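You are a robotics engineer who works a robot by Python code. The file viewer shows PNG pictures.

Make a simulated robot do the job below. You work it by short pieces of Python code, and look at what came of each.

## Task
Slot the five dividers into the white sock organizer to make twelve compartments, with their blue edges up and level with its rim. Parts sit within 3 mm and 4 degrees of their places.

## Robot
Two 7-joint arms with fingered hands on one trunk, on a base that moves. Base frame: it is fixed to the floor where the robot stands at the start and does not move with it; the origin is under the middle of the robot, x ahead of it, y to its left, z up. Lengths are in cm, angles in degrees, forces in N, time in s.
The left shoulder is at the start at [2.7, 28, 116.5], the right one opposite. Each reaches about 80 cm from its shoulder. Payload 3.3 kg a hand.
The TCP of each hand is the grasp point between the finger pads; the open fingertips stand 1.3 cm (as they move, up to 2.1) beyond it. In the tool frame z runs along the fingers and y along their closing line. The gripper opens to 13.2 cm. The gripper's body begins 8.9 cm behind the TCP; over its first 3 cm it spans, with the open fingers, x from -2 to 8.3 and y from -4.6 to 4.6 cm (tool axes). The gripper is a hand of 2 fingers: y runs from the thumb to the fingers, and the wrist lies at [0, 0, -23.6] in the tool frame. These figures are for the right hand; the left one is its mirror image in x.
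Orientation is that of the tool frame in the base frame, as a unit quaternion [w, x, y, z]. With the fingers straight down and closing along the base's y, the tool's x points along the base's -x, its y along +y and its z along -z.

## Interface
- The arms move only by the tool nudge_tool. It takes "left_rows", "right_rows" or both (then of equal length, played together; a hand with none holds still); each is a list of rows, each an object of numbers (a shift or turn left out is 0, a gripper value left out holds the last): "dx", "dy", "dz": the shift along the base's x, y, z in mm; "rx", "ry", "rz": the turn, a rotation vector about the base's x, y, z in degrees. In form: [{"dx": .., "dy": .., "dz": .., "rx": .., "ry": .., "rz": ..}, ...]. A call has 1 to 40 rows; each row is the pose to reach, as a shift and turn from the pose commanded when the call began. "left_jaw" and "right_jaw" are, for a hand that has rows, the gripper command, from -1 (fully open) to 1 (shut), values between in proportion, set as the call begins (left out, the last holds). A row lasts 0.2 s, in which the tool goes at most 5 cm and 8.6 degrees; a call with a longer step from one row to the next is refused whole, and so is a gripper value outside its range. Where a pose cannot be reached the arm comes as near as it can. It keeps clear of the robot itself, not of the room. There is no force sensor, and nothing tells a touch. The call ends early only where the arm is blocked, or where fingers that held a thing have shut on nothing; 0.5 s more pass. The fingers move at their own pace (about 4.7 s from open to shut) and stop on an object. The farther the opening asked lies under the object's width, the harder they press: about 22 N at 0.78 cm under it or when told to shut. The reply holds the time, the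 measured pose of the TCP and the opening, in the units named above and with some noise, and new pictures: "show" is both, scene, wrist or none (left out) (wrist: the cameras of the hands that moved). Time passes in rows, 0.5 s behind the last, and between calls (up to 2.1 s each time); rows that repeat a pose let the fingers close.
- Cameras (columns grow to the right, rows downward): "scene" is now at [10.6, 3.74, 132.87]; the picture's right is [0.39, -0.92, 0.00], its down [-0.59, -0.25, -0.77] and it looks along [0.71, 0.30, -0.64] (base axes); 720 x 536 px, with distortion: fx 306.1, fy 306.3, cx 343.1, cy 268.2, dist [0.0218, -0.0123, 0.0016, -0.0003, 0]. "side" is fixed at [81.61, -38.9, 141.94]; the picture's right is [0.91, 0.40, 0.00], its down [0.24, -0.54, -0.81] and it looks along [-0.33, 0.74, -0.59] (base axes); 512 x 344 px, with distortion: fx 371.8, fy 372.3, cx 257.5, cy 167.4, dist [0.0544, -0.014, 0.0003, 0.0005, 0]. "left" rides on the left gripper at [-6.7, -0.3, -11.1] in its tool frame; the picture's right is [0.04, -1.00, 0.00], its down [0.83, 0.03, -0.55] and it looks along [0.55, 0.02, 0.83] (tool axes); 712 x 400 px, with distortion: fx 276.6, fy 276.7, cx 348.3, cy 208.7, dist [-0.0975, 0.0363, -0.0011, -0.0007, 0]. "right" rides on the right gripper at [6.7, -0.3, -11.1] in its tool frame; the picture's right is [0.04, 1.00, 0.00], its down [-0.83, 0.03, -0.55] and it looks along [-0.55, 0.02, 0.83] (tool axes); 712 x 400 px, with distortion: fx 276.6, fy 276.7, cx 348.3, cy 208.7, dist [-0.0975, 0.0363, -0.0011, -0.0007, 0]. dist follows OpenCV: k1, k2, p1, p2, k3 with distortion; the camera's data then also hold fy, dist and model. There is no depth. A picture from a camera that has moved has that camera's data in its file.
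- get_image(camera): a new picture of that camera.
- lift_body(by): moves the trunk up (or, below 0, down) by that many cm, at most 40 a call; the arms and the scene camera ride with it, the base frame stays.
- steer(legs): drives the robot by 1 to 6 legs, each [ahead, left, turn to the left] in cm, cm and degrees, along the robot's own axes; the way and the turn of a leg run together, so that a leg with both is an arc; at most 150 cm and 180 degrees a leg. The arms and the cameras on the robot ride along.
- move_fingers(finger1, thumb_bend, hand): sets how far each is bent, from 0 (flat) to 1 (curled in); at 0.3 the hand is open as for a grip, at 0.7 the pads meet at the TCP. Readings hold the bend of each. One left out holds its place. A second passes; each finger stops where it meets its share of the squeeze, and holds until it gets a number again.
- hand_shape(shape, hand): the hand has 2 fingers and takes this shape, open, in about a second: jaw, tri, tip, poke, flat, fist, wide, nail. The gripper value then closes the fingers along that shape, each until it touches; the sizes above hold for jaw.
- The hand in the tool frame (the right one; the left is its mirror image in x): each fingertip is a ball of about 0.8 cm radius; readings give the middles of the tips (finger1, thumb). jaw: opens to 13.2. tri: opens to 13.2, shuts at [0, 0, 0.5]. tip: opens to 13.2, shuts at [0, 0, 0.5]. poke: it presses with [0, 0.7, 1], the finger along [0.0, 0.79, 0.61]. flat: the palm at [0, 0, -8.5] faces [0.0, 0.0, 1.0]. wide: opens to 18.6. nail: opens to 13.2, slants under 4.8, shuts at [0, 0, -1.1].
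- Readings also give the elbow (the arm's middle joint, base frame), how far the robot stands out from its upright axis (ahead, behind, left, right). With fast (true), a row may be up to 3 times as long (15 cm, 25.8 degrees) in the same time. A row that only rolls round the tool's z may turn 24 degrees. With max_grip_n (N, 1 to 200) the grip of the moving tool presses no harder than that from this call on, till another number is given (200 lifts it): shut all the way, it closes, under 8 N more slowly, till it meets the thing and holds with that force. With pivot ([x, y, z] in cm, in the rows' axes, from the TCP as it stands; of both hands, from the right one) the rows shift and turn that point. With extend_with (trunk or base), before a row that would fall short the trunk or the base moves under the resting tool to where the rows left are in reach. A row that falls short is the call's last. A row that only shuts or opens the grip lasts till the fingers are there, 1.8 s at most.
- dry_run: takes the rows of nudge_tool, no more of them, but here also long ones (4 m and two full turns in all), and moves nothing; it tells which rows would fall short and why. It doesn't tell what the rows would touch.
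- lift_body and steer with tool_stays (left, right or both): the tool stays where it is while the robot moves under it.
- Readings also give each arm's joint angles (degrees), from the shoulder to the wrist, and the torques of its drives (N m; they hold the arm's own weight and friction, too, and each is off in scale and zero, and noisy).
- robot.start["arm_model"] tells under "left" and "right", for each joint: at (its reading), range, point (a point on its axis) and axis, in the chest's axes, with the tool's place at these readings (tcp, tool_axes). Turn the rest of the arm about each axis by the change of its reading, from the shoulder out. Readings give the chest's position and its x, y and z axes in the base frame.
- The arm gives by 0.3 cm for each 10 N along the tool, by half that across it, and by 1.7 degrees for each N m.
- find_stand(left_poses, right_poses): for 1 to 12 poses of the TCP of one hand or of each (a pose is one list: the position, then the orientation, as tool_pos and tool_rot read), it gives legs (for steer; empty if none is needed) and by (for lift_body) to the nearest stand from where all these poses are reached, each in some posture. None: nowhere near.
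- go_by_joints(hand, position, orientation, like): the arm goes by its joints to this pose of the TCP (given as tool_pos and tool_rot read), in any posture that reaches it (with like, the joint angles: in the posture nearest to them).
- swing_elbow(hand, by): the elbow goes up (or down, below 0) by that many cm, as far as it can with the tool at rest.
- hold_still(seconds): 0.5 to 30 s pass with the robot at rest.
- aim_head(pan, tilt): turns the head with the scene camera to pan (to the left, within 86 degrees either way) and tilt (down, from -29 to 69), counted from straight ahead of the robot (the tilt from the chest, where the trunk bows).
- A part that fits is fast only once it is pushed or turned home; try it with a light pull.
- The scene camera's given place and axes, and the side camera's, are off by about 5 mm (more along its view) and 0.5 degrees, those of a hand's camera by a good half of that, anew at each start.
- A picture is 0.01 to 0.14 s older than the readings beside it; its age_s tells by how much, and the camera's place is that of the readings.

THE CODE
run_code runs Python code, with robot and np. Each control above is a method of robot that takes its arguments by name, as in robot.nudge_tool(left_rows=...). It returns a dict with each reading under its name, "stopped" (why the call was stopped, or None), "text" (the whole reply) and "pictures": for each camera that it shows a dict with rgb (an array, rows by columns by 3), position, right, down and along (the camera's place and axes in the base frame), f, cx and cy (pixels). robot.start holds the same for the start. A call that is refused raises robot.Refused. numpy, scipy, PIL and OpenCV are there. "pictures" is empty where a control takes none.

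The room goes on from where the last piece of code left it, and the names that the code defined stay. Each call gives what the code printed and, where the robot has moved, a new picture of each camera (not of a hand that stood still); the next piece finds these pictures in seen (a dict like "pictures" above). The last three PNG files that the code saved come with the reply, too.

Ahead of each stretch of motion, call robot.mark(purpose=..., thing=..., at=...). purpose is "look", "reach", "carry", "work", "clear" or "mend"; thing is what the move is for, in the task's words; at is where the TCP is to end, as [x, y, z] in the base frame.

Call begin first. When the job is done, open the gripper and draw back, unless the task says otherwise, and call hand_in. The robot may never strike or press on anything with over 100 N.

Request:
begin()

```text
The code runs in /workdir/runs/start0.
time: 0.0
left_tool_pos: [36.03, 45.17, 110.69]
left_tool_rot: [-0.001, 0.0, 1.0, -0.001]
left_gripper_width: 13.19
left_shape: jaw
left_bend: [0.3, 0.3]
left_fingertips: [[0.05, 7.32, 0.49], [0.03, -7.52, 0.48]]
left_joint angles: [-18.0, 146.5, 19.8, 87.4, -79.4, 52.0, -156.6]
left_joint torques: [8.52, 4.86, 2.47, -3.67, -0.1, 0.0, -0.12]
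left_elbow: [13.34, 43.36, 138.77]
right_tool_pos: [28.31, 2.73, 104.32]
right_tool_rot: [-0.001, 0.001, 1.0, 0.0]
right_gripper_width: 13.17
right_shape: jaw
right_bend: [0.3, 0.3]
right_fingertips: [[-0.06, 7.45, 0.5], [-0.04, -7.41, 0.56]]
right_joint angles: [130.4, -13.7, -88.7, 85.8, -83.7, 37.5, 102.1]
right_joint torques: [9.33, 4.68, 4.32, -1.98, 0.0, 0.0, -0.01]
right_elbow: [24.36, -18.47, 133.73]
trunk travel left (down, up): [-44.7, 31.4]
robot x, y, heading: [0.23, -0.05, -0.1]
stands out: [45.2, 28.0, 53.5, 34.1]
chest position: [1.13, 0.34, 116.53]
chest axes: [[0.9993, -0.0001, -0.0375], [0.0, 1.0, -0.0021], [0.0375, 0.0021, 0.9993]]
head pan, tilt: [23.2, 39.6]
at 0 s; pictures: scene, right, left, side
```

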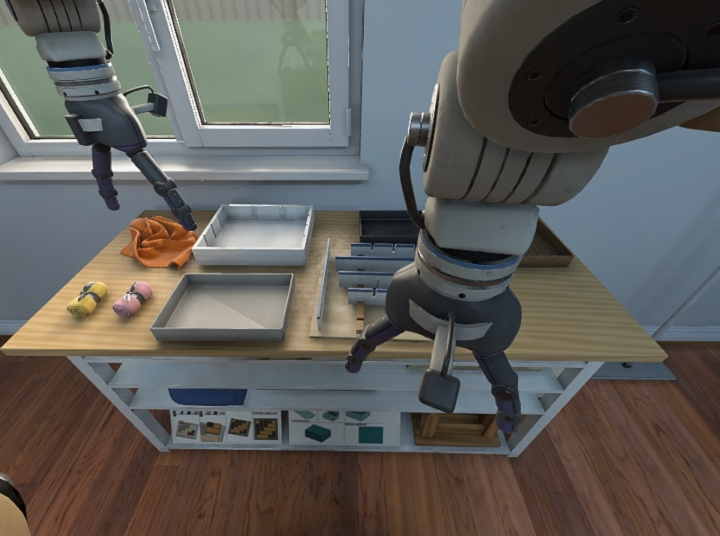

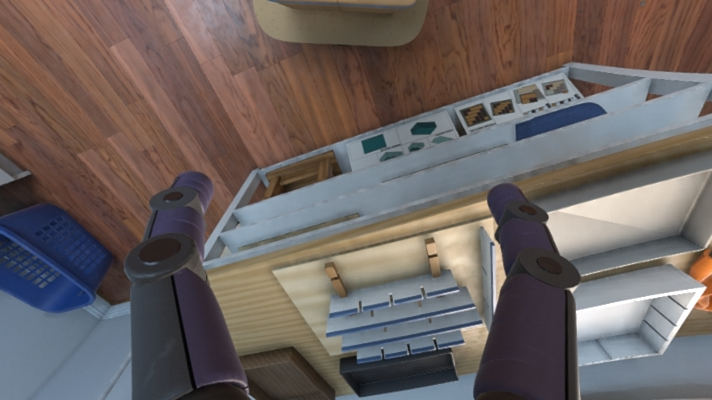

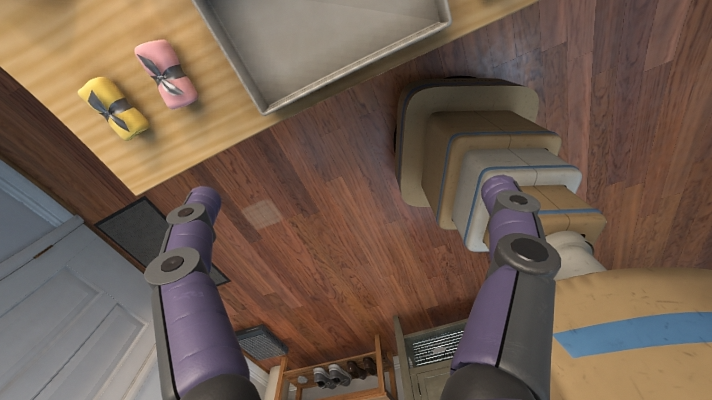

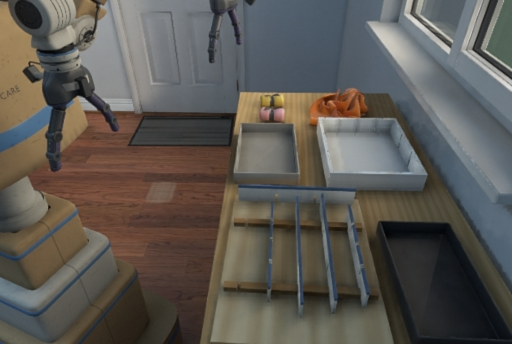

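```python
import cv2, json
from PIL import Image
print(robot.start.keys())
print(robot.start['arm_model'])
P=robot.start['pictures']
for k,v in P.items():
    print(k,{a:b for a,b in v.items() if a!='rgb'}, v['rgb'].shape)
def crop(p,x0,y0,x1,y1,s,name):
    im=p['rgb'] if isinstance(p,dict) else p
    c=cv2.resize(np.ascontiguousarray(im[y0:y1,x0:x1]),None,fx=s,fy=s,interpolation=cv2.INTER_CUBIC)
    Image.fromarray(c).save(name)
crop(P['scene'],170,185,450,355,5,'a.png')
crop(P['side'],200,100,450,344,5,'b.png')
crop(P['right'],250,200,712,400,3,'c.png')
```

```text
dict_keys(['stopped', 'text', 'time', 'left_tool_pos', 'left_tool_rot', 'left_gripper_width', 'left_shape', 'left_bend', 'left_fingertips', 'left_joint angles', 'left_joint torques', 'left_elbow', 'right_tool_pos', 'right_tool_rot', 'right_gripper_width', 'right_shape', 'right_bend', 'right_fingertips', 'right_joint angles', 'right_joint torques', 'right_elbow', 'trunk travel left (down, up)', 'robot x, y, heading', 'stands out', 'chest position', 'chest axes', 'head pan, tilt', 'pictures', 'arm_model'])
{'left': {'at': [-18.05, 146.47, 19.78, 87.44, -79.42, 51.97, -156.64], 'range': [[-66.0, 170.0], [-23.0, 147.0], [-147.0, 147.0], [2.0, 144.0], [-84.0, 84.0], [-115.0, 115.0], [-172.0, 172.0]], 'point': [[1.62, 21.17, 0.13], [1.62, 27.78, 0.14], [3.85, 32.59, 7.08], [11.76, 43.02, 22.96], [31.44, 39.53, 23.73], [33.83, 44.66, 19.48], [34.05, 44.68, 13.98]], 'axis': [[0.0001, -1.0, -0.0021], [0.9518, 0.0007, -0.3068], [-0.2557, -0.5508, -0.7945], [0.1626, 0.7856, -0.5969], [-0.2128, -0.5628, -0.7987], [-0.9172, 0.3968, -0.0352], [-0.0398, -0.0034, 0.9992]], 'slides': [False, False, False, False, False, False, False], 'tcp': [34.77, 44.74, -4.14], 'tool_axes': [[-0.9992, 0.0003, -0.0398], [0.0002, 1.0, 0.0034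], [0.0398, 0.0034, -0.9992]]}, 'right': {'at': [130.36, -13.75, -88.74, 85.83, -83.72, 37.54, 102.15], 'range': [[-66.0, 170.0], [-23.0, 147.0], [-147.0, 147.0], [2.0, 144.0], [-84.0, 84.0], [-115.0, 115.0], [-172.0, 172.0]], 'point': [[1.63, -21.66, 0.04], [1.63, -28.26, 0.03], [8.07, -26.2, 5.55], [22.57, -18.63, 18.05], [21.9, 1.36, 18.09], [26.34, 2.29, 12.65], [26.56, 2.3, 7.15]], 'axis': [[0.0001, -1.0, -0.0021], [0.6501, 0.0016, -0.7599], [0.7381, 0.2364, 0.632], [-0.646, -0.023, 0.763], [0.7503, 0.1652, 0.6401], [-0.2106, 0.9776, -0.0055], [0.0398, 0.003, -0.9992]], 'slides': [False, False, False, False, False, False, False], 'tcp': [27.28, 2.36, -10.97], 'tool_axes': [[-0.9992, -0.0002, -0.0398], [-0.0003, 1.0, 0.0029], [0.0398, 0.003, -0.9992]]}}
scene {'position': array([ 10.6 ,   3.74, 132.87]), 'right': array([ 3.942e-01, -9.190e-01,  6.000e-04]), 'down': array([-0.5887, -0.253 , -0.7677]), 'along': array([ 0.7057,  0.3022, -0.6408]), 'f': 306.1, 'cx': 343.1, 'cy': 268.2, 'fy': 306.3, 'dist': array([ 0.0218, -0.0123,  0.0016, -0.0003,  0.    ]), 'model': 'radial', 'age_s': 0.043} (536, 720, 3)
right {'position': array([ 21.69,   2.59, 115.45]), 'right': array([-0.0415,  0.9992, -0.0014]), 'down': array([0.8337, 0.0354, 0.5512]), 'along': array([ 0.5507,  0.0218, -0.8344]), 'f': 276.6, 'cx': 348.3, 'cy': 208.7, 'fy': 276.7, 'dist': array([-0.0975,  0.0363, -0.0011, -0.0007,  0.    ]), 'model': 'radial', 'age_s': 0.029} (400, 712, 3)
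left {'position': array([ 42.74,  44.97, 121.85]), 'right': array([-0.0404, -0.9992, -0.0013]), 'down': array([-0.8319,  0.0329,  0.554 ]), 'along': array([-0.5536,  0.0235, -0.8325]), 'f': 276.6, 'cx': 348.3, 'cy': 208.7, 'fy': 276.7, 'dist': array([-0.0975,  0.0363, -0.0011, -0.0007,  0.    ]), 'model': 'radial', 'age_s': 0.024} (400, 712, 3)
side {'position': array([ 81.61, -38.9 , 141.94]), 'right': array([0.9148, 0.404 , 0.    ]), 'down': array([ 0.2375, -0.5378, -0.8089]), 'along': array([-0.3268,  0.7399, -0.588 ]), 'f': 371.8, 'cx': 257.5, 'cy': 167.4, 'fy': 372.3, 'dist': array([ 0.0544, -0.014 ,  0.0003,  0.0005,  0.    ]), 'model': 'radial', 'age_s': 0.019} (344, 512, 3)
at 0 s; pictures: a.png, b.png, c.png
```

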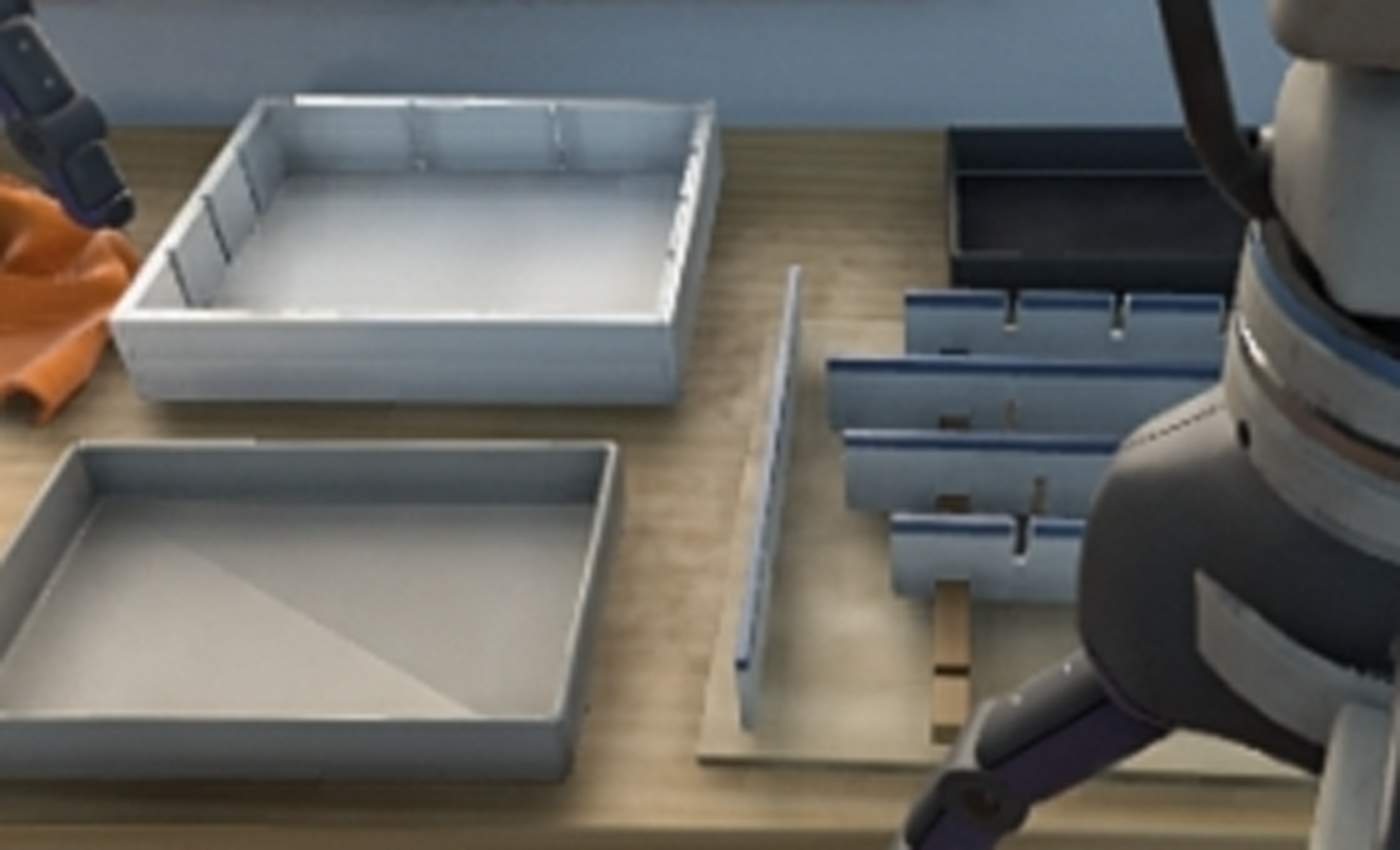

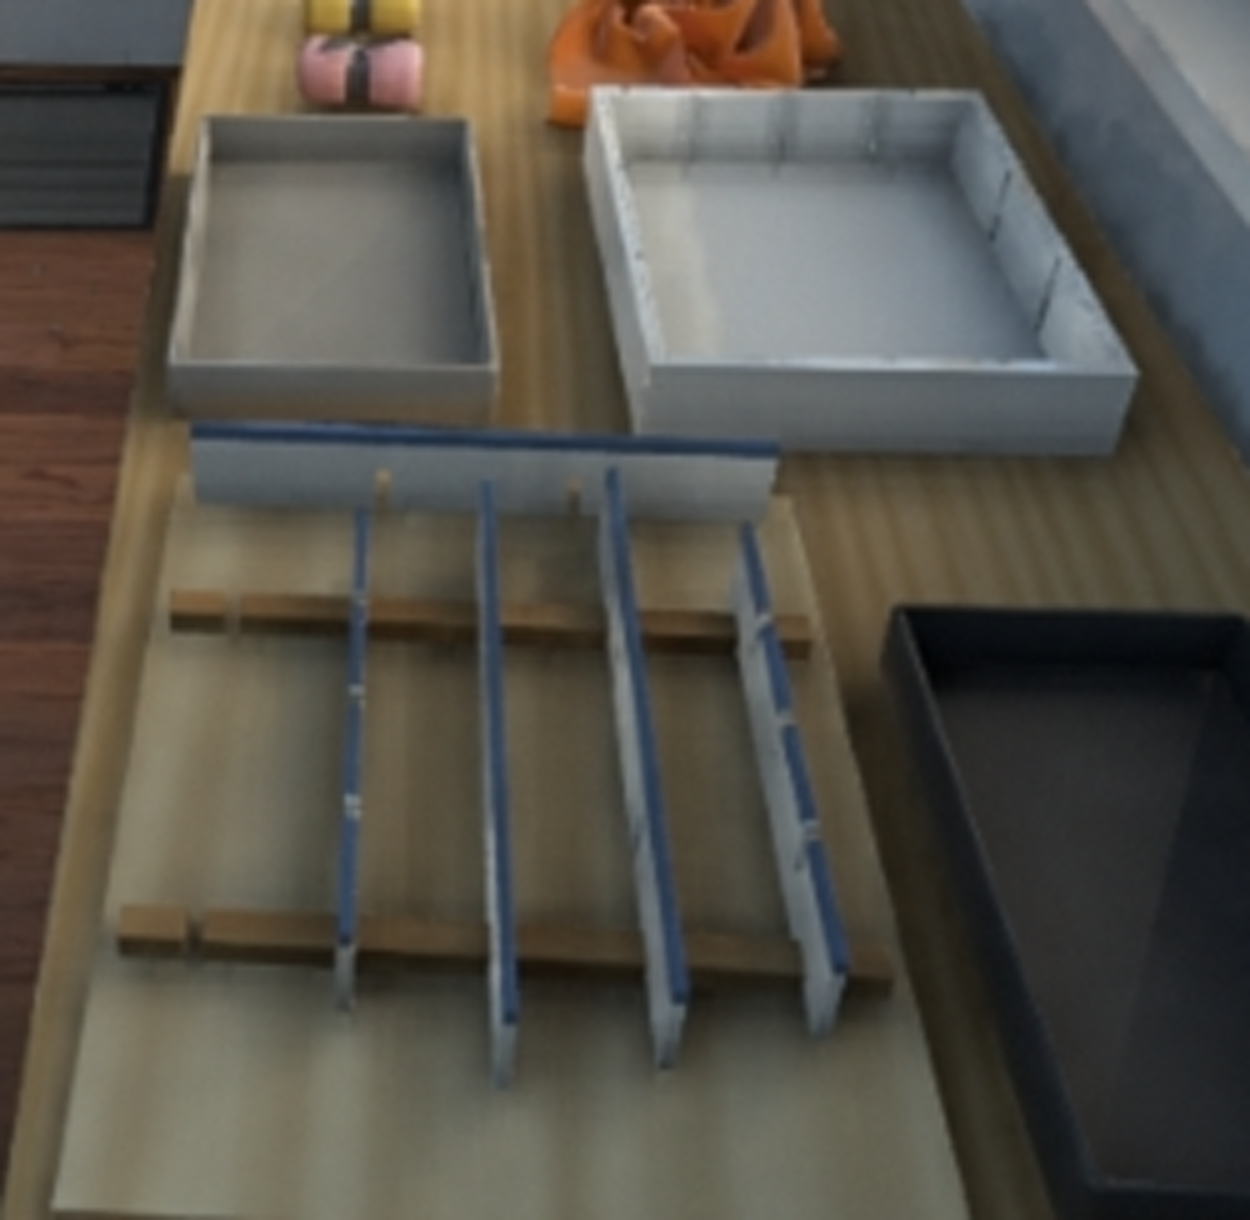

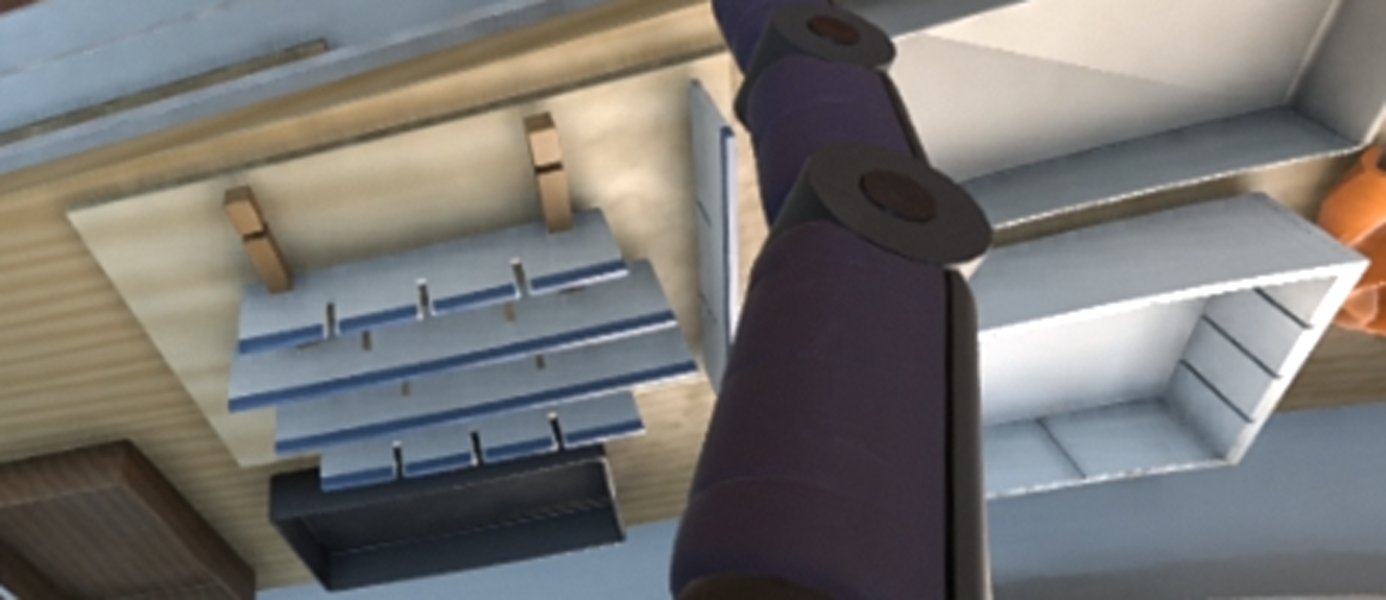

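```python
from scipy.spatial.transform import Rotation as Rot
from scipy.optimize import least_squares
np.set_printoptions(precision=2,suppress=True,linewidth=160)
def K(p): return np.array([[p['f'],0,p['cx']],[0,p.get('fy',p['f']),p['cy']],[0,0,1.]])
def Rc(p):
    M=np.array([p['right'],p['down'],p['along']],float)
    u,s,vt=np.linalg.svd(M); return u@vt
def ray(p,uv):
    n=cv2.undistortPointsIter(np.array([[uv]],float),K(p),np.array(p['dist'],float),None,None,(3,100,1e-9))[0,0]
    d=Rc(p).T@np.array([n[0],n[1],1]); return np.array(p['position'],float),d/np.linalg.norm(d)
def proj(p,X):
    X=np.atleast_2d(np.array(X,float)); c=(X-np.array(p['position']))@Rc(p).T
    uv,_=cv2.projectPoints(c,np.zeros(3),np.zeros(3),K(p),np.array(p['dist'],float)); return uv[:,0,:]
def onz(p,uv,z):
    o,d=ray(p,uv); return o+d*(z-o[2])/d[2]
def tri(*obs):
    A=np.zeros((3,3));b=np.zeros(3)
    rs=[ray(p,uv) for p,uv in obs]
    for o,d in rs:
        M=np.eye(3)-np.outer(d,d);A+=M;b+=M@o
    X=np.linalg.solve(A,b)
    return X,[round(float(np.linalg.norm(np.cross(X-o,d))),2) for o,d in rs]
sc=lambda x,y:(P['scene'],(170+(x+.5)/5-.5,185+(y+.5)/5-.5))
sd=lambda x,y:(P['side'],(200+(x+.5)/5-.5,100+(y+.5)/5-.5))
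rt=lambda x,y:(P['right'],(250+(x+.5)/3-.5,200+(y+.5)/3-.5))
pts={
'box NL':[sc(110,320),sd(590,88),rt(1367,262)],
'box NR':[sc(673,322),sd(650,368)],
'box FR':[sc(715,100),sd(1138,372)],
'box FL':[sc(260,97),sd(980,92),rt(1237,463)],
'box NR bot':[sc(675,403),sd(640,450)],
'box NL bot':[sc(140,400),rt(1262,193)],
'free near top':[sc(741,662),sd(192,425),rt(727,130)],
'free far top':[sc(795,267),sd(779,443)],
'free near bot':[sc(748,728),sd(197,502),rt(695,82)],
's1 L':[sc(892,516),sd(363,510),rt(627,272)],
'l1 L':[sc(845,432),sd(487,482),rt(675,320)],
'l2 L':[sc(828,360),sd(612,470),rt(697,370)],
's2 L':[sc(905,292),sd(748,525),rt(645,432)],
's1 R':[sd(345,942),rt(238,353)],
'l1 R':[sd(510,1018),rt(229,410)],
'l2 R':[sd(680,998),rt(276,452)],
's2 R':[sd(840,968),rt(322,490)],
'board NL':[sc(698,760),sd(178,480)],
'board NR':[sd(53,1208),rt(67,210)],
}
T={}
for k,o in pts.items():
    X,e=tri(*o);T[k]=X;print(k,X,e)
```

```text
box NL [56.05 67.28 84.16] [0.2, 0.18, 0.3]
box NR [67.53 39.43 84.01] [0.14, 0.14]
box FR [90.29 48.81 84.16] [0.06, 0.06]
box FL [79.06 76.72 84.08] [0.09, 0.14, 0.17]
box NR bot [67.55 39.83 78.24] [0.15, 0.15]
box NL bot [55.47 66.5  79.39] [0.26, 0.26]
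free near top [47.82 25.53 83.92] [0.1, 0.03, 0.13]
free far top [74.88 35.71 84.1 ] [0.03, 0.03]
free near bot [48.1  25.57 79.24] [0.08, 0.31, 0.38]
s1 L [58.16 22.91 84.25] [0.05, 0.18, 0.23]
l1 L [62.78 27.33 84.14] [0.05, 0.2, 0.2]
l2 L [67.97 30.58 84.08] [0.09, 0.12, 0.21]
s2 L [74.84 29.02 84.37] [0.07, 0.17, 0.22]
s1 R [66.48  0.66 84.26] [0.2, 0.2]
l1 R [72.93  0.1  84.27] [0.16, 0.16]
l2 R [78.14  3.36 84.25] [0.18, 0.18]
s2 R [83.05  6.87 84.41] [0.24, 0.24]
board NL [46.11 26.98 78.57] [0.0, 0.0]
board NR [ 59.89 -10.11  79.16] [0.02, 0.02]
at 0 s; pictures: none, as the robot has not moved
```

```python
th=np.radians(22.4)
U=np.array([np.cos(th),np.sin(th),0]);V=np.array([-np.sin(th),np.cos(th),0]);Z=np.array([0,0,1.])
uv=lambda X:np.array([X@U,X@V,X[2]])
for n,px in dict(FL=(0,349),FR=(667,356),BL=(143,210),m=(300,352),bm=(340,210)).items():
    X=onz(P['scene'],px,78.3);print(n,X,uv(X))
for k in T: print(k,uv(T[k]))
# shelf feet
for px in [(163,451),(512,457)]:
    X=onz(P['scene'],px,0);print('foot',X,uv(X))
for z in (0,10,20,25,30):
    print(z,onz(P['right'],(340,44),z),onz(P['right'],(255,5),z),onz(P['right'],(429,5),z),onz(P['left'],(400,140),z),onz(P['left'],(470,80),z))
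def quat(R): 
    q=Rot.from_matrix(R).as_quat(); return [float(q[3]),float(q[0]),float(q[1]),float(q[2])]
def q2R(q): return Rot.from_quat([q[1],q[2],q[3],q[0]]).as_matrix()
def Rdown(yaw,lean=0):
    # tool x points to yaw+180; lean about tool y
    R0=np.diag([-1.,1,-1]); return Rot.from_euler('z',yaw,degrees=True).as_matrix()@Rot.from_euler('y',-lean,degrees=True).as_matrix()@R0
C=(T['box NL']+T['box NR']+T['box FR']+T['box FL'])/4
print(C,uv(C))
for hand in ('left_poses','right_poses'):
    for yaw in (22.4,112.4):
        r=robot.find_stand(**{hand:[list(map(float,C+6*U))+quat(Rdown(yaw))]})
        print(hand,yaw,r)
```

```text
FL [18.09 85.35 78.3 ] [49.25 72.02 78.3 ]
FR [ 71.3  -42.97  78.3 ] [ 49.55 -66.9   78.3 ]
BL [ 72.39 107.92  78.3 ] [108.05  72.19  78.3 ]
m [42.04 26.99 78.3 ] [49.16  8.93 78.3 ]
bm [100.31  43.39  78.3 ] [109.28   1.89  78.3 ]
box NL [77.46 40.84 84.16]
box NR [77.45 10.72 84.01]
box FR [102.08  10.72  84.16]
box FL [102.33  40.8   84.08]
box NR bot [77.63 11.09 78.24]
box NL bot [76.63 40.34 79.39]
free near top [53.94  5.38 83.92]
free far top [82.83  4.48 84.1 ]
free near bot [54.21  5.31 79.24]
s1 L [62.51 -0.98 84.25]
l1 L [68.46  1.35 84.14]
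l2 L [74.49  2.37 84.08]
s2 L [80.25 -1.69 84.37]
s1 R [ 61.72 -24.72  84.26]
l1 R [ 67.46 -27.7   84.27]
l2 R [ 73.53 -26.67  84.25]
s2 R [ 79.4  -25.3   84.41]
board NL [52.92  7.37 78.57]
board NR [ 51.52 -32.17  79.16]
foot [26.37 87.31  0.  ] [57.65 70.68  0.  ]
foot [ 78.07 -38.68   0.  ] [ 57.44 -65.51   0.  ]
0 [25.7  -0.42  0.  ] [ 14.41 -30.35   0.  ] [11.93 30.18  0.  ] [-1.52 23.24  0.  ] [23.77 -4.71  0.  ]
10 [25.35 -0.16 10.  ] [ 15.04 -27.5   10.  ] [12.78 27.79 10.  ] [ 2.12 25.02 10.  ] [25.33 -0.63 10.  ]
20 [25.   0.1 20. ] [ 15.67 -24.65  20.  ] [13.62 25.4  20.  ] [ 5.75 26.8  20.  ] [26.88  3.44 20.  ]
25 [24.83  0.23 25.  ] [ 15.99 -23.22  25.  ] [14.04 24.21 25.  ] [ 7.56 27.7  25.  ] [27.66  5.48 25.  ]
30 [24.65  0.36 30.  ] [ 16.3  -21.79  30.  ] [14.47 23.01 30.  ] [ 9.38 28.59 30.  ] [28.44  7.52 30.  ]
[73.23 58.06 84.11] [89.83 25.77 84.11]
left_poses 22.4 {'stopped': None, 'text': 'legs: [[22.5, 15.0, 0.0], [0.0, 0.0, -30.0]]\nby: -10.0', 'legs': [[22.5, 15.0, 0.0], [0.0, 0.0, -30.0]], 'by': -10.0, 'pictures': {}}
left_poses 112.4 {'stopped': None, 'text': 'legs: [[22.5, 15.0, 0.0], [0.0, 0.0, -30.0]]\nby: -10.0', 'legs': [[22.5, 15.0, 0.0], [0.0, 0.0, -30.0]], 'by': -10.0, 'pictures': {}}
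right_poses 22.4 {'stopped': None, 'text': 'legs: [[15.0, 30.0, 0.0], [0.0, 0.0, 90.0]]\nby: -10.0', 'legs': [[15.0, 30.0, 0.0], [0.0, 0.0, 90.0]], 'by': -10.0, 'pictures': {}}
right_poses 112.4 {'stopped': None, 'text': 'legs: [[15.0, 30.0, 0.0], [0.0, 0.0, 90.0]]\nby: -10.0', 'legs': [[15.0, 30.0, 0.0], [0.0, 0.0, 90.0]], 'by': -10.0, 'pictures': {}}
at 0 s; pictures: scene, side
```

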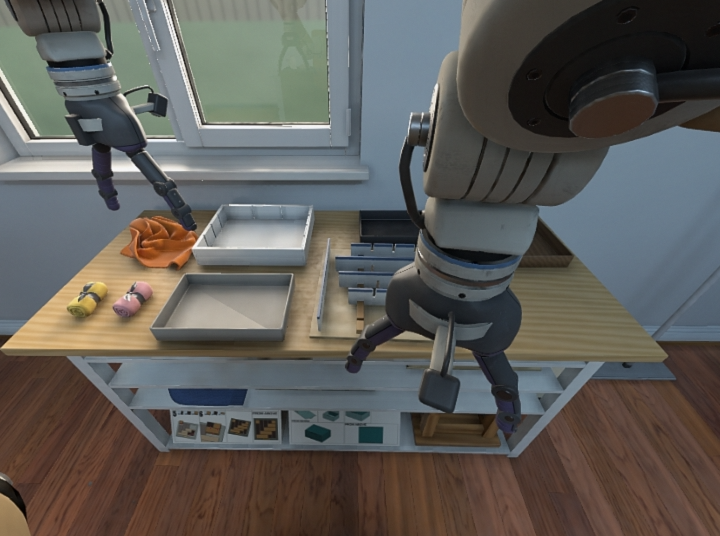

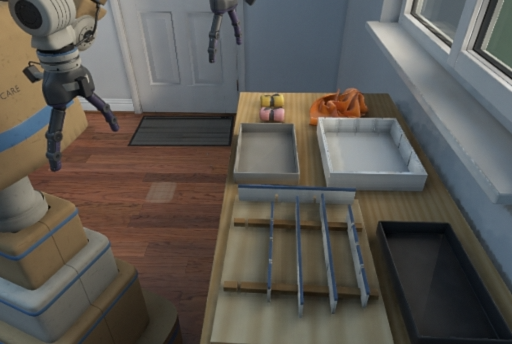

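```python
AM=robot.start['arm_model']
def rotm(a,t):
    a=np.array(a)/np.linalg.norm(a);Kx=np.array([[0,-a[2],a[1]],[a[2],0,-a[0]],[-a[1],a[0],0]])
    return np.eye(3)+np.sin(t)*Kx+(1-np.cos(t))*Kx@Kx
def fk(h,q,full=False):
    m=AM[h];R=np.eye(3);t=np.zeros(3);ps=[];ax=[]
    for i in range(7):
        p=np.array(m['point'][i]);ps.append(R@p+t);ax.append(R@np.array(m['axis'][i]))
        Ri=rotm(m['axis'][i],np.radians(q[i]-m['at'][i]));ti=p-Ri@p
        t=R@ti+t;R=R@Ri
    X=R@np.array(m['tcp'])+t;Rt=R@np.array(m['tool_axes']).T
    return (X,Rt,np.array(ps),np.array(ax)) if full else (X,Rt)
for h in ('left','right'):
    X,Rt,ps,ax=fk(h,[0,0,0,0,0,0,0],True);print(h,X,'\n',Rt,'\n',np.c_[ps,ax])
CA=np.array(robot.start['chest axes']);CP=np.array(robot.start['chest position'])
X,Rt=fk('left',AM['left']['at']);print(CA.T@X+CP,CA@X+CP)
def ik(h,Xc,Rcg,q0,it=150):
    rg=np.array(AM[h]['range']);q=np.array(q0,float);mid=rg.mean(1);hw=(rg[:,1]-rg[:,0])/2
    for i in range(it):
        X,Rt,ps,ax=fk(h,q,True)
        e=np.r_[(Xc-X)/30,Rot.from_matrix(Rcg@Rt.T).as_rotvec()]
        J=np.r_[np.cross(ax,X-ps).T/30,ax.T]
        Ji=J.T@np.linalg.inv(J@J.T+1e-3*np.eye(6))
        g=-((q-mid)/hw)**7*0.15
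        dq=Ji@e+(np.eye(7)-np.linalg.pinv(J)@J)@g
        dq*=min(1,0.3/np.abs(dq).max())
        q=np.clip(q+np.degrees(dq),rg[:,0],rg[:,1])
        if np.abs(dq).max()<1e-3:break
    return q,np.linalg.norm(e),np.minimum(q-rg[:,0],rg[:,1]-q).min()
crop(P['side'],0,150,200,344,5,'a.png');crop(P['left'],380,60,640,280,4,'b.png')
```

```text
left [  1.86  27.95 -79.49] 
 [[-0.  1.  0.]
 [ 1.  0.  0.]
 [ 0.  0. -1.]] 
 [[  1.62  21.17   0.13   0.    -1.    -0.  ]
 [  1.62  27.78   0.14   1.     0.     0.  ]
 [  1.65  27.8   -8.59  -0.    -0.     1.  ]
 [  4.54  27.84 -28.97   0.    -1.    -0.  ]
 [  1.77  27.88 -48.78   1.     0.     0.  ]
 [  1.79  27.9  -55.85   0.    -1.    -0.  ]
 [  1.8   27.91 -61.36  -0.    -0.     1.  ]]
right [  1.91 -28.1  -79.62] 
 [[-0.  1.  0.]
 [ 1.  0.  0.]
 [ 0.  0. -1.]] 
 [[  1.63 -21.66   0.04   0.    -1.    -0.  ]
 [  1.63 -28.26   0.02  -1.    -0.    -0.  ]
 [  1.67 -28.25  -8.7    0.     0.    -1.  ]
 [  4.57 -28.2  -29.09   0.    -1.    -0.  ]
 [  1.81 -28.16 -48.9   -1.    -0.    -0.  ]
 [  1.83 -28.15 -55.98   0.    -1.    -0.  ]
 [  1.85 -28.14 -61.48   0.     0.    -1.  ]]
[ 35.72  45.07 111.  ] [ 36.03  45.09 113.79]
at 0 s; pictures: a.png, b.png
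```

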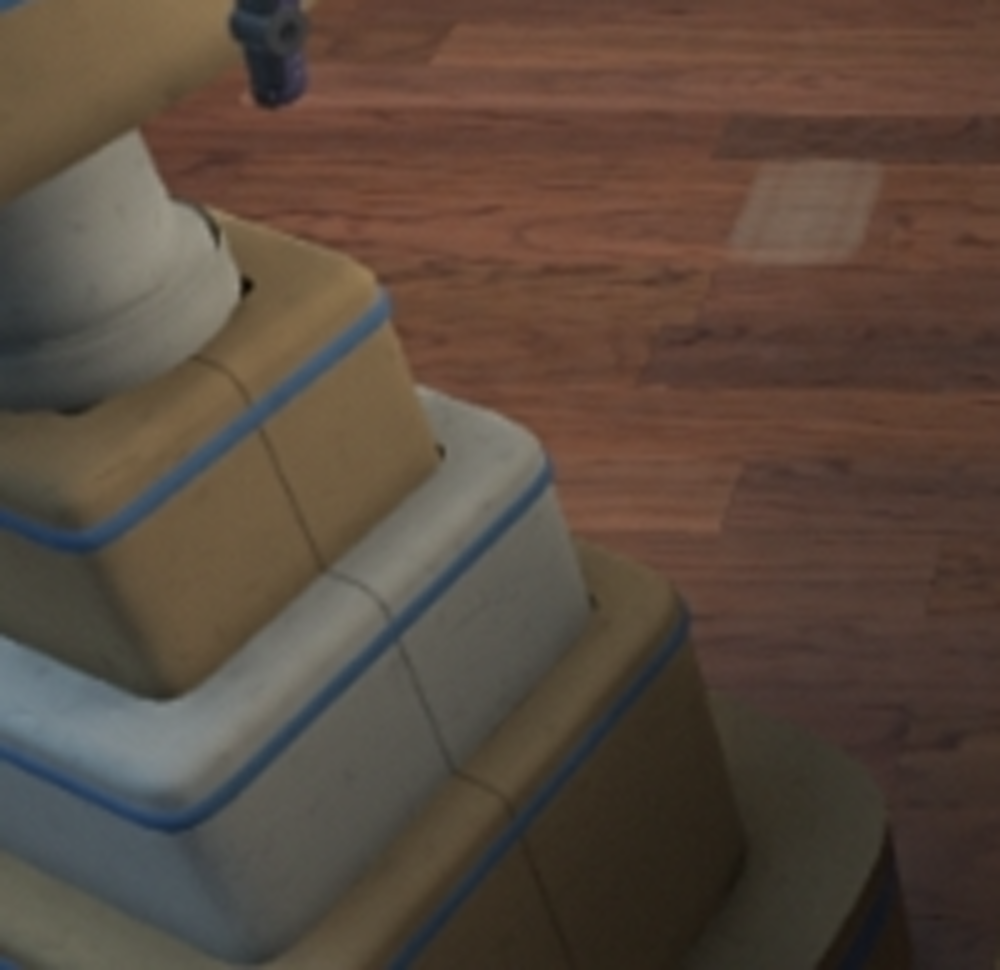

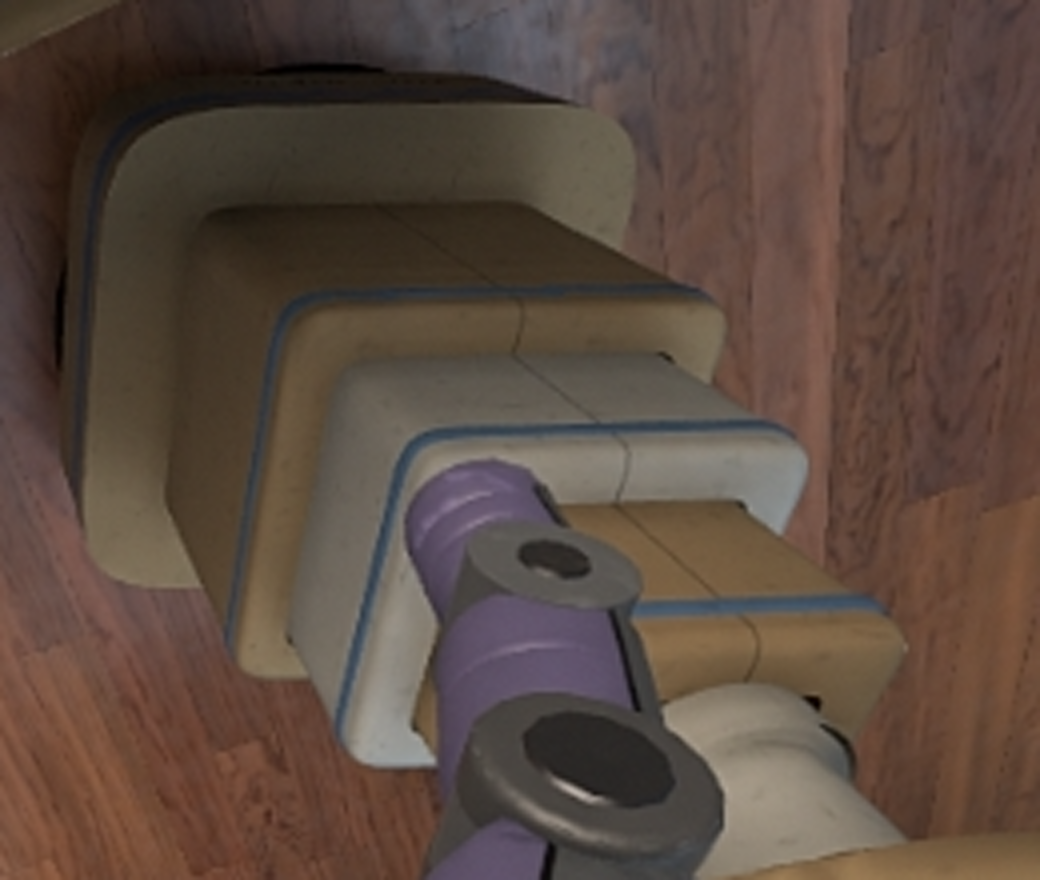

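```python
import time
W=lambda u,v,z:u*U+v*V+z*Z
def chest(su,sv,hd,lift):
    Rb=Rot.from_euler('z',22.4+hd,degrees=True).as_matrix()
    return W(su,sv,0)+Rb@(CP-np.array([.23,-.05,0]))+Z*lift, Rb@CA.T
def ikw(h,st,X,R,q0):
    cp,cr=chest(*st);return ik(h,cr.T@(X-cp),cr.T@R,q0)
tg={'s1':(62.1,-11,90),'s2':(79.8,-12,90),'l1':(68,-13.2,90),'free':(68.4,4.9,0),'bS1':(89.8,30.6,0),'bS2':(89.8,21,0),'bL3':(95.8,25.8,90),'bL1':(83.9,25.8,90)}
t0=time.time()
for st in [(24,8,-45,0),(24,8,-60,0),(24,8,-60,6),(24,8,-60,12),(24,14,-75,6),(24,14,-75,12),(26,22,-90,12)]:
    print(st)
    for k,(u_,v_,yw) in tg.items():
        s=k+': '
        for z in (83,93):
            q,e,m=ikw('left',st,W(u_,v_,z),Rdown(22.4+yw-180),[50,20,0,50,0,-90,0])
            s+=f'{np.round(q)} e{e:.3f} m{m:.0f} | '
        print('   ',s)
print(time.time()-t0)
```

```text
(24, 8, -45, 0)
    s1: [  33.   -8.  -23.   96.    9. -115.   62.] e0.282 m0 | [  48.  -11.  -20.  104.    8. -115.   63.] e0.804 m0 | 
    s2: [  55.   -2.  -10.   54.   21. -108.   32.] e0.000 m7 | [  63.   -2.   -5.   61.    6. -115.   44.] e0.158 m0 | 
    l1: [  41.   -8.  -17.   81.   10. -115.   54.] e0.117 m0 | [  53.  -10.  -14.   86.    6. -115.   57.] e0.500 m0 | 
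    free: [  20.    4.   -1.  124.    5. -115.  -48.] e0.603 m0 | [ 170.  -17.    2.  144.   35. -115.   12.] e4.076 m0 | 
    bS1: [  28.   28.   45.   84.   -2. -115.  -94.] e0.147 m0 | [  39.   36.   39.   90.   -1. -115.  -95.] e0.549 m0 | 
    bS2: [  33.   22.   33.   84.   -1. -115.  -83.] e0.144 m0 | [  45.   28.   27.   89.   -0. -115.  -83.] e0.545 m0 | 
    bL3: [  42.   33.   31.   61.    4. -111.   -3.] e0.000 m4 | [  52.   37.   27.   66.    0. -115.    0.] e0.220 m0 | 
    bL1: [  22.   19.   41.  104.    0. -115.    0.] e0.359 m0 | [  39.   31.   34.  115.    0. -115.    0.] e1.037 m0 | 
(24, 8, -60, 0)
    s1: [  23.    0.  -11.  118.    6. -115.   67.] e0.525 m0 | [147.  24. -85. 144. -65. -98. 100.] e3.669 m0 | 
    s2: [  38.    8.   10.   86.    2. -115.   45.] e0.162 m0 | [  51.   10.    8.   91.    1. -115.   46.] e0.575 m0 | 
    l1: [  29.    1.   -3.  105.    4. -115.   59.] e0.371 m0 | [  49.    1.   -3.  117.    3. -115.   60.] e1.094 m0 | 
    free: [   9.    8.   17.  144.    5. -115.  -51.] e0.857 m0 | [  90.   27.   19.  144.   45. -115.  -16.] e3.024 m0 | 
    bS1: [  12.   31.   73.   93.   -2. -115. -104.] e0.245 m0 | [  18.   45.   69.  100.   -1. -115. -104.] e0.727 m0 | 
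    bS2: [  18.   26.   58.   98.   -1. -115.  -91.] e0.293 m0 | [  29.   40.   52.  106.   -0. -115.  -91.] e0.833 m0 | 
    bL3: [  21.   38.   60.   76.    1. -115.   -8.] e0.063 m0 | [  29.   47.   55.   81.    0. -115.   -7.] e0.423 m0 | 
    bL1: [  10.   21.   68.  114.    0. -115.  -10.] e0.474 m0 | [163.  31. 112. 115.   8.  29. 172.] e0.003 m0 | 
(24, 8, -60, 6)
    s1: [  15.    1.  -12.  110.    7. -115.   65.] e0.171 m0 | [  32.    0.  -11.  125.    6. -115.   67.] e0.879 m0 | 
    s2: [  33.    9.    7.   79.   10. -112.   41.] e0.000 m3 | [  42.    9.    9.   89.    1. -115.   46.] e0.325 m0 | 
    l1: [  23.    2.   -5.   98.    7. -115.   58.] e0.083 m0 | [  35.    1.   -3.  109.    3. -115.   60.] e0.599 m0 | 
    free: [  -4.    6.   14.  131.   12. -115.  -53.] e0.264 m0 | [  31.   -2.   28.  144.  -14. -115.  -54.] e1.262 m0 | 
    bS1: [  11.   26.   76.   87.   -7. -115. -101.] e0.000 m0 | [  14.   36.   72.   97.   -1. -115. -104.] e0.427 m0 | 
    bS2: [  15.   21.   60.   91.   -3. -115.  -90.] e0.028 m0 | [  21.   31.   56.  101.   -1. -115.  -91.] e0.489 m0 | 
    bL3: [  18.   35.   59.   70.    8. -108.  -13.] e0.000 m7 | [  23.   41.   59.   79.    0. -115.   -7.] e0.209 m0 | 
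    bL1: [   7.   14.   69.  106.    1. -115.  -10.] e0.144 m0 | [  13.   28.   67.  120.    0. -115.  -10.] e0.772 m0 | 
(24, 8, -60, 12)
    s1: [  12.    3.  -16.  101.   16. -110.   60.] e0.000 m5 | [  20.    1.  -11.  115.    6. -115.   66.] e0.393 m0 | 
    s2: [  32.    7.    4.   69.   24. -100.   28.] e0.000 m15 | [  36.    8.    9.   84.    3. -115.   45.] e0.083 m0 | 
    l1: [  20.    3.   -9.   89.   19. -107.   50.] e0.000 m8 | [  26.    1.   -4.  103.    5. -115.   59.] e0.270 m0 | 
    free: [  -9.    3.   13.  121.   15. -112.  -56.] e0.000 m3 | [   2.   10.   13.  139.   13. -115.  -51.] e0.603 m0 | 
    bS1: [  11.   24.   81.   77.  -25. -104.  -88.] e0.000 m11 | [  12.   29.   74.   92.   -3. -115. -104.] e0.159 m0 | 
    bS2: [  15.   19.   65.   82.  -16. -105.  -81.] e0.000 m10 | [  17.   24.   59.   96.   -1. -115.  -91.] e0.201 m0 | 
    bL3: [ 18.  33.  61.  59.   7. -96. -13.] e0.000 m19 | [  19.   37.   59.   74.    5. -115.  -11.] e0.000 m0 | 
    bL1: [   4.   11.   66.   98.    9. -109.  -14.] e0.000 m6 | [   9.   18.   68.  111.    0. -115.  -10.] e0.354 m0 | 
(24, 14, -75, 6)
    s1: [  11.    4.    0.  114.    6. -115.   69.] e0.198 m0 | [  32.   10.   -4.  135.   11. -115.   71.] e1.106 m0 | 
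    s2: [  26.   13.   22.   87.    6. -115.   45.] e0.000 m0 | [  36.   16.   22.   96.    0. -115.   48.] e0.424 m0 | 
    l1: [  18.    5.    9.  103.    5. -115.   61.] e0.123 m0 | [  32.    7.    9.  116.    2. -115.   63.] e0.703 m0 | 
    free: [ -12.    7.   22.  136.   19. -115.  -51.] e0.261 m0 | [  23.    7.   36.  144.   -6. -115.  -51.] e1.173 m0 | 
    bS1: [   1.   24.   93.   93.   -2. -115. -106.] e0.038 m0 | [   1.   35.   93.  103.   -1. -115. -107.] e0.510 m0 | 
    bS2: [   7.   20.   78.   98.   -1. -115.  -93.] e0.078 m0 | [  10.   32.   76.  108.   -0. -115.  -93.] e0.591 m0 | 
    bL3: [   4.   33.   79.   77.   10. -111.  -15.] e0.000 m4 | [   7.   42.   82.   86.    1. -115.   -9.] e0.299 m0 | 
    bL1: [   1.   12.   86.  111.    2. -115.  -13.] e0.178 m0 | [   2.   29.   86.  128.    1. -115.  -12.] e0.925 m0 | 
(24, 14, -75, 12)
    s1: [   7.    5.   -4.  105.   15. -111.   64.] e0.000 m4 | [  17.    4.    1.  120.    5. -115.   70.] e0.438 m0 | 
    s2: [  25.   14.   15.   76.   27. -103.   29.] e0.000 m12 | [  30.   14.   23.   91.    1. -115.   47.] e0.156 m0 | 
    l1: [  15.    6.    5.   95.   15. -109.   55.] e0.000 m6 | [  23.    6.    9.  108.    3. -115.   62.] e0.324 m0 | 
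    free: [ -15.    2.   21.  125.   22. -111.  -55.] e0.000 m4 | [ -11.   26.   12.  144.   36. -115.  -46.] e0.597 m0 | 
    bS1: [   3.   21.   96.   84.  -10. -105. -101.] e0.000 m10 | [   1.   27.   93.   97.   -1. -115. -107.] e0.214 m0 | 
    bS2: [   7.   17.   81.   89.   -9. -107.  -88.] e0.000 m8 | [   7.   24.   77.  102.   -0. -115.  -93.] e0.264 m0 | 
    bL3: [  5.  31.  79.  67.  14. -99. -19.] e0.000 m16 | [   6.   36.   82.   82.    2. -115.  -10.] e0.062 m0 | 
    bL1: [  -1.    8.   82.  103.   11. -110.  -17.] e0.000 m5 | [   2.   17.   86.  117.    1. -115.  -13.] e0.406 m0 | 
(26, 22, -90, 12)
    s1: [   6.    6.    7.  105.   15. -111.   69.] e0.000 m4 | [  16.    6.   12.  120.    4. -115.   74.] e0.439 m0 | 
    s2: [  19.   16.   30.   81.   19. -104.   38.] e0.000 m11 | [  25.   18.   35.   94.    1. -115.   50.] e0.188 m0 | 
    l1: [  13.    8.   16.   96.   14. -109.   60.] e0.000 m6 | [  21.    9.   20.  109.    2. -115.   66.] e0.334 m0 | 
    free: [ -19.    1.   25.  127.   28. -111.  -50.] e0.000 m4 | [ -23.   39.   10.  144.   57. -115.  -38.] e0.497 m0 | 
    bS1: [  -4.   15.  107.   91.    3. -107. -109.] e0.000 m8 | [  -7.   22.  107.  104.    3. -115. -109.] e0.284 m0 | 
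    bS2: [   2.   13.   93.   96.   -1. -108.  -92.] e0.000 m7 | [   0.   21.   92.  109.    1. -115.  -93.] e0.329 m0 | 
    bL3: [  -4.   26.   93.   75.   23. -103.  -25.] e0.000 m12 | [  -5.   31.   99.   90.    4. -115.  -11.] e0.141 m0 | 
    bL1: [  -4.    2.   94.  108.   15. -111.  -19.] e0.000 m4 | [  -3.   12.  100.  123.    4. -115.  -13.] e0.466 m0 | 
4.183528423309326
at 0 s; pictures: none, as the robot has not moved
```

```python
q00=AM['left']['at']
for st in [(24,8,-45,0),(24,8,-60,0),(24,8,-60,-8),(24,8,-60,8),(24,14,-75,0)]:
    print(st)
    for k,(u_,v_,yw) in tg.items():
        s=k+': '
        for z in (83,93):
            q,e,m=ikw('left',st,W(u_,v_,z),Rdown(22.4+yw-180),q00)
            s+=f'{np.round(q)} e{e:.3f} m{m:.0f} | '
        print('   ',s)
for st in [(24,8,-60,18),(24,8,-60,22)]:
    print(st)
    for k,(u_,v_,yw) in tg.items():
        s=k+': '
        for z in (83,93):
            q,e,m=ikw('left',st,W(u_,v_,z),Rdown(22.4+yw-180),[50,20,0,50,0,-90,0])
            s+=f'{np.round(q)} e{e:.3f} m{m:.0f} | '
        print('   ',s)
```

```text
(24, 8, -45, 0)
    s1: [ -66.  147.   56.   99.  -56.   12. -138.] e0.596 m0 | [ -61.  147.   64.   98.  -66.   23. -139.] e0.491 m0 | 
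    s2: [ -66.  147.   31.   66.  -38.   36. -159.] e0.692 m0 | [ -61.  147.   33.   66.  -48.   45. -162.] e0.659 m0 | 
    l1: [ -66.  147.   51.   85.  -53.   19. -149.] e0.646 m0 | [ -62.  147.   57.   84.  -65.   28. -152.] e0.563 m0 | 
    free: [ -52.  147.    9.  113.  -14.   22. -172.] e1.373 m0 | [ -37.  147.   -2.  110.    1.   46. -172.] e1.355 m0 | 
    bS1: [ -66.  140.  -89.   49.   84.   -4. -172.] e1.204 m0 | [ -66.  147.  -96.   65.   84.    5. -172.] e1.193 m0 | 
    bS2: [ -66.  147.  -75.   57.   84.   10. -172.] e1.059 m0 | [ -66.  147.  -81.   72.   84.   19. -172.] e1.233 m0 | 
    bL3: [ -66.  143.  -34.   58.   30.   45. -157.] e0.078 m0 | [ -58.  147.  -51.   55.   53.   50. -142.] e0.007 m0 | 
    bL1: [ -47.  147.  -33.  103.    7.   21. -172.] e0.094 m0 | [ -28.  147.  -36.  106.   -2.   35. -172.] e0.232 m0 | 
(24, 8, -60, 0)
    s1: [ -66.  147.   50.  113.  -55.    6. -128.] e0.149 m0 | [ -54.  147.   58.  116.  -64.   20. -127.] e0.075 m0 | 
    s2: [ -64.  147.   26.   82.  -41.   27. -157.] e0.093 m0 | [ -51.  147.   29.   84.  -53.   36. -161.] e0.076 m0 | 
    l1: [ -66.  147.   45.  100.  -53.   13. -140.] e0.123 m0 | [ -54.  147.   51.  103.  -63.   24. -142.] e0.070 m0 | 
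    free: [ -45.  133.   14.  137.  -42.   -6. -172.] e1.047 m0 | [ -28.  121.   34.  142.  -69.   16. -172.] e0.979 m0 | 
    bS1: [ -66.  125.  -82.   60.   84.   11. -172.] e1.168 m0 | [ -66.  134. -103.   82.   84.    8. -172.] e1.394 m0 | 
    bS2: [ -66.  143.  -80.   74.   84.   12. -172.] e1.085 m0 | [ -66.  147.  -94.   87.   84.   15. -172.] e1.214 m0 | 
    bL3: [ -59.  130.  -59.   72.   41.   33. -161.] e0.000 m7 | [ -49.  138.  -77.   72.   58.   39. -152.] e0.000 m9 | 
    bL1: [ -53.  143.  -66.  110.   38.   12. -172.] e0.088 m0 | [ -48.  147.  -86.  114.   54.   24. -172.] e0.243 m0 | 
(24, 8, -60, -8)
    s1: [ -56.  147.   56.  116.  -63.   17. -127.] e0.082 m0 | [ -42.  147.   60.  113.  -69.   34. -130.] e0.083 m0 | 
    s2: [ -53.  147.   29.   84.  -51.   34. -160.] e0.069 m0 | [ -41.  147.   26.   80.  -58.   47. -165.] e0.167 m0 | 
    l1: [ -56.  147.   50.  103.  -62.   22. -141.] e0.071 m0 | [ -43.  147.   51.   99.  -70.   36. -146.] e0.107 m0 | 
    free: [ -33.  121.   34.  142.  -67.   11. -172.] e0.982 m0 | [  -7.  130.   26.  138.  -65.   35. -172.] e1.030 m0 | 
    bS1: [ -66.  133.  -98.   78.   84.    9. -172.] e1.326 m0 | [ -55.  138. -120.   87.   84.   13. -172.] e1.559 m0 | 
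    bS2: [ -66.  147.  -91.   84.   84.   14. -172.] e1.158 m0 | [ -64.  147. -108.   97.   84.   20. -172.] e1.511 m0 | 
    bL3: [ -51.  137.  -74.   72.   55.   37. -154.] e0.000 m10 | [ -38.  140.  -85.   65.   67.   50. -144.] e0.000 m7 | 
    bL1: [ -47.  147.  -81.  114.   49.   22. -172.] e0.197 m0 | [ -49.  147. -103.  110.   73.   33. -169.] e0.352 m0 | 
(24, 8, -60, 8)
    s1: [ -66.  147.   41.  108.  -43.   -1. -130.] e0.418 m0 | [ -65.  147.   52.  114.  -57.    9. -127.] e0.122 m0 | 
    s2: [ -66.  147.   21.   77.  -28.   24. -152.] e0.341 m0 | [ -61.  147.   27.   83.  -44.   28. -158.] e0.080 m0 | 
    l1: [ -66.  147.   36.   96.  -40.    8. -140.] e0.390 m0 | [ -64.  147.   46.  101.  -55.   15. -140.] e0.103 m0 | 
    free: [ -63.  147.   -2.  126.  -10.  -12. -172.] e1.159 m0 | [ -43.  127.   22.  139.  -53.   -2. -172.] e1.028 m0 | 
    bS1: [ -66.  114.  -64.   39.   84.   16. -172.] e1.222 m0 | [ -66.  127.  -86.   64.   84.   10. -172.] e1.189 m0 | 
    bS2: [ -66.  136.  -70.   62.   84.   12. -172.] e1.176 m0 | [ -66.  145.  -83.   76.   84.   13. -172.] e1.085 m0 | 
    bL3: [ -66.  121.  -35.   65.   23.   32. -170.] e0.127 m0 | [ -57.  132.  -63.   72.   45.   34. -159.] e0.000 m9 | 
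    bL1: [ -62.  132.  -49.  103.   28.    6. -172.] e0.090 m0 | [ -51.  145.  -70.  112.   41.   14. -172.] e0.088 m0 | 
(24, 14, -75, 0)
    s1: [ -60.  144.   39.  118.  -50.    5. -121.] e0.000 m3 | [ -45.  141.   45.  122.  -61.   20. -120.] e0.000 m6 | 
    s2: [ -55.  140.   12.   91.  -34.   24. -150.] e0.000 m7 | [ -39.  140.   13.   93.  -48.   34. -155.] e0.000 m7 | 
    l1: [ -59.  142.   32.  107.  -47.   12. -134.] e0.000 m5 | [ -44.  140.   37.  109.  -59.   24. -135.] e0.000 m7 | 
    free: [ -38.  107.   20.  143.  -66.   -9. -172.] e0.939 m0 | [  -1.  114.    9.  144.  -72.   17. -172.] e0.934 m0 | 
    bS1: [ -66.  118.  -85.   76.   81.   15. -172.] e1.259 m0 | [ -64.  123. -112.   95.   84.    7. -172.] e1.558 m0 | 
    bS2: [ -66.  133.  -82.   83.   81.   14. -172.] e1.144 m0 | [ -66.  140. -101.   97.   84.   14. -172.] e1.276 m0 | 
    bL3: [ -50.  121.  -78.   78.   48.   26. -161.] e0.000 m11 | [ -41.  129.  -97.   79.   63.   33. -155.] e0.000 m17 | 
    bL1: [ -52.  132.  -82.  115.   48.    7. -172.] e0.122 m0 | [ -49.  143. -102.  118.   64.   20. -172.] e0.112 m0 | 
(24, 8, -60, 18)
    s1: [ 11.   1. -18.  89.  29. -98.  48.] e0.000 m17 | [  13.    2.  -13.  107.    9. -115.   64.] e0.073 m0 | 
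    s2: [ 34.   4.  10.  54.  22. -86.  27.] e0.000 m27 | [  32.    9.    5.   76.   15. -108.   37.] e0.000 m7 | 
    l1: [ 20.  -0.  -8.  76.  28. -94.  39.] e0.001 m21 | [  21.    3.   -7.   95.   11. -115.   55.] e0.000 m0 | 
    free: [ -9.  -1.  15. 110.  13. -99. -58.] e0.000 m16 | [  -6.    5.   14.  128.   12. -115.  -53.] e0.140 m0 | 
    bS1: [  5.  29.  79.  59. -44. -87. -66.] e0.000 m28 | [  11.   25.   77.   84.  -10. -111.  -99.] e0.000 m4 | 
    bS2: [ 12.  23.  67.  66. -41. -91. -57.] e0.000 m24 | [  15.   20.   62.   89.   -6. -113.  -88.] e0.000 m2 | 
    bL3: [ 20.  35.  62.  42.   5. -81. -12.] e0.000 m34 | [  18.   34.   60.   67.    8. -104.  -13.] e0.000 m11 | 
    bL1: [  5.  10.  66.  87.  13. -97. -19.] e0.000 m18 | [   6.   13.   68.  104.    2. -115.  -11.] e0.049 m0 | 
(24, 8, -60, 22)
    s1: [ 10.  -3. -13.  80.  29. -88.  44.] e0.000 m20 | [  12.    3.  -16.  101.   16. -110.   60.] e0.000 m5 | 
    s2: [ 37.   4.  14.  40.  19. -74.  28.] e0.000 m27 | [  32.    7.    4.   69.   24. -100.   28.] e0.000 m15 | 
    l1: [ 21.  -4.  -3.  66.  27. -84.  37.] e0.000 m19 | [  20.    3.   -9.   89.   19. -107.   50.] e0.000 m8 | 
    free: [ -8.  -5.  26. 101. -18. -90. -39.] e0.000 m18 | [  -9.    3.   13.  121.   15. -112.  -56.] e0.000 m3 | 
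    bS1: [  2.  33.  70.  46. -40. -74. -64.] e0.000 m41 | [  11.   24.   81.   77.  -25. -104.  -88.] e0.000 m11 | 
    bS2: [  9.  27.  58.  53. -41. -78. -52.] e0.000 m37 | [  15.   19.   65.   82.  -16. -105.  -81.] e0.000 m10 | 
    bL3: [ 27.  45.  57.  12.  -0. -62.  -7.] e0.004 m10 | [ 18.  33.  61.  59.   7. -96. -13.] e0.000 m19 | 
    bL1: [  6.  10.  68.  78.  10. -88. -18.] e0.000 m27 | [   4.   11.   66.   98.    9. -109.  -14.] e0.000 m6 |
at 0 s; pictures: none, as the robot has not moved
```

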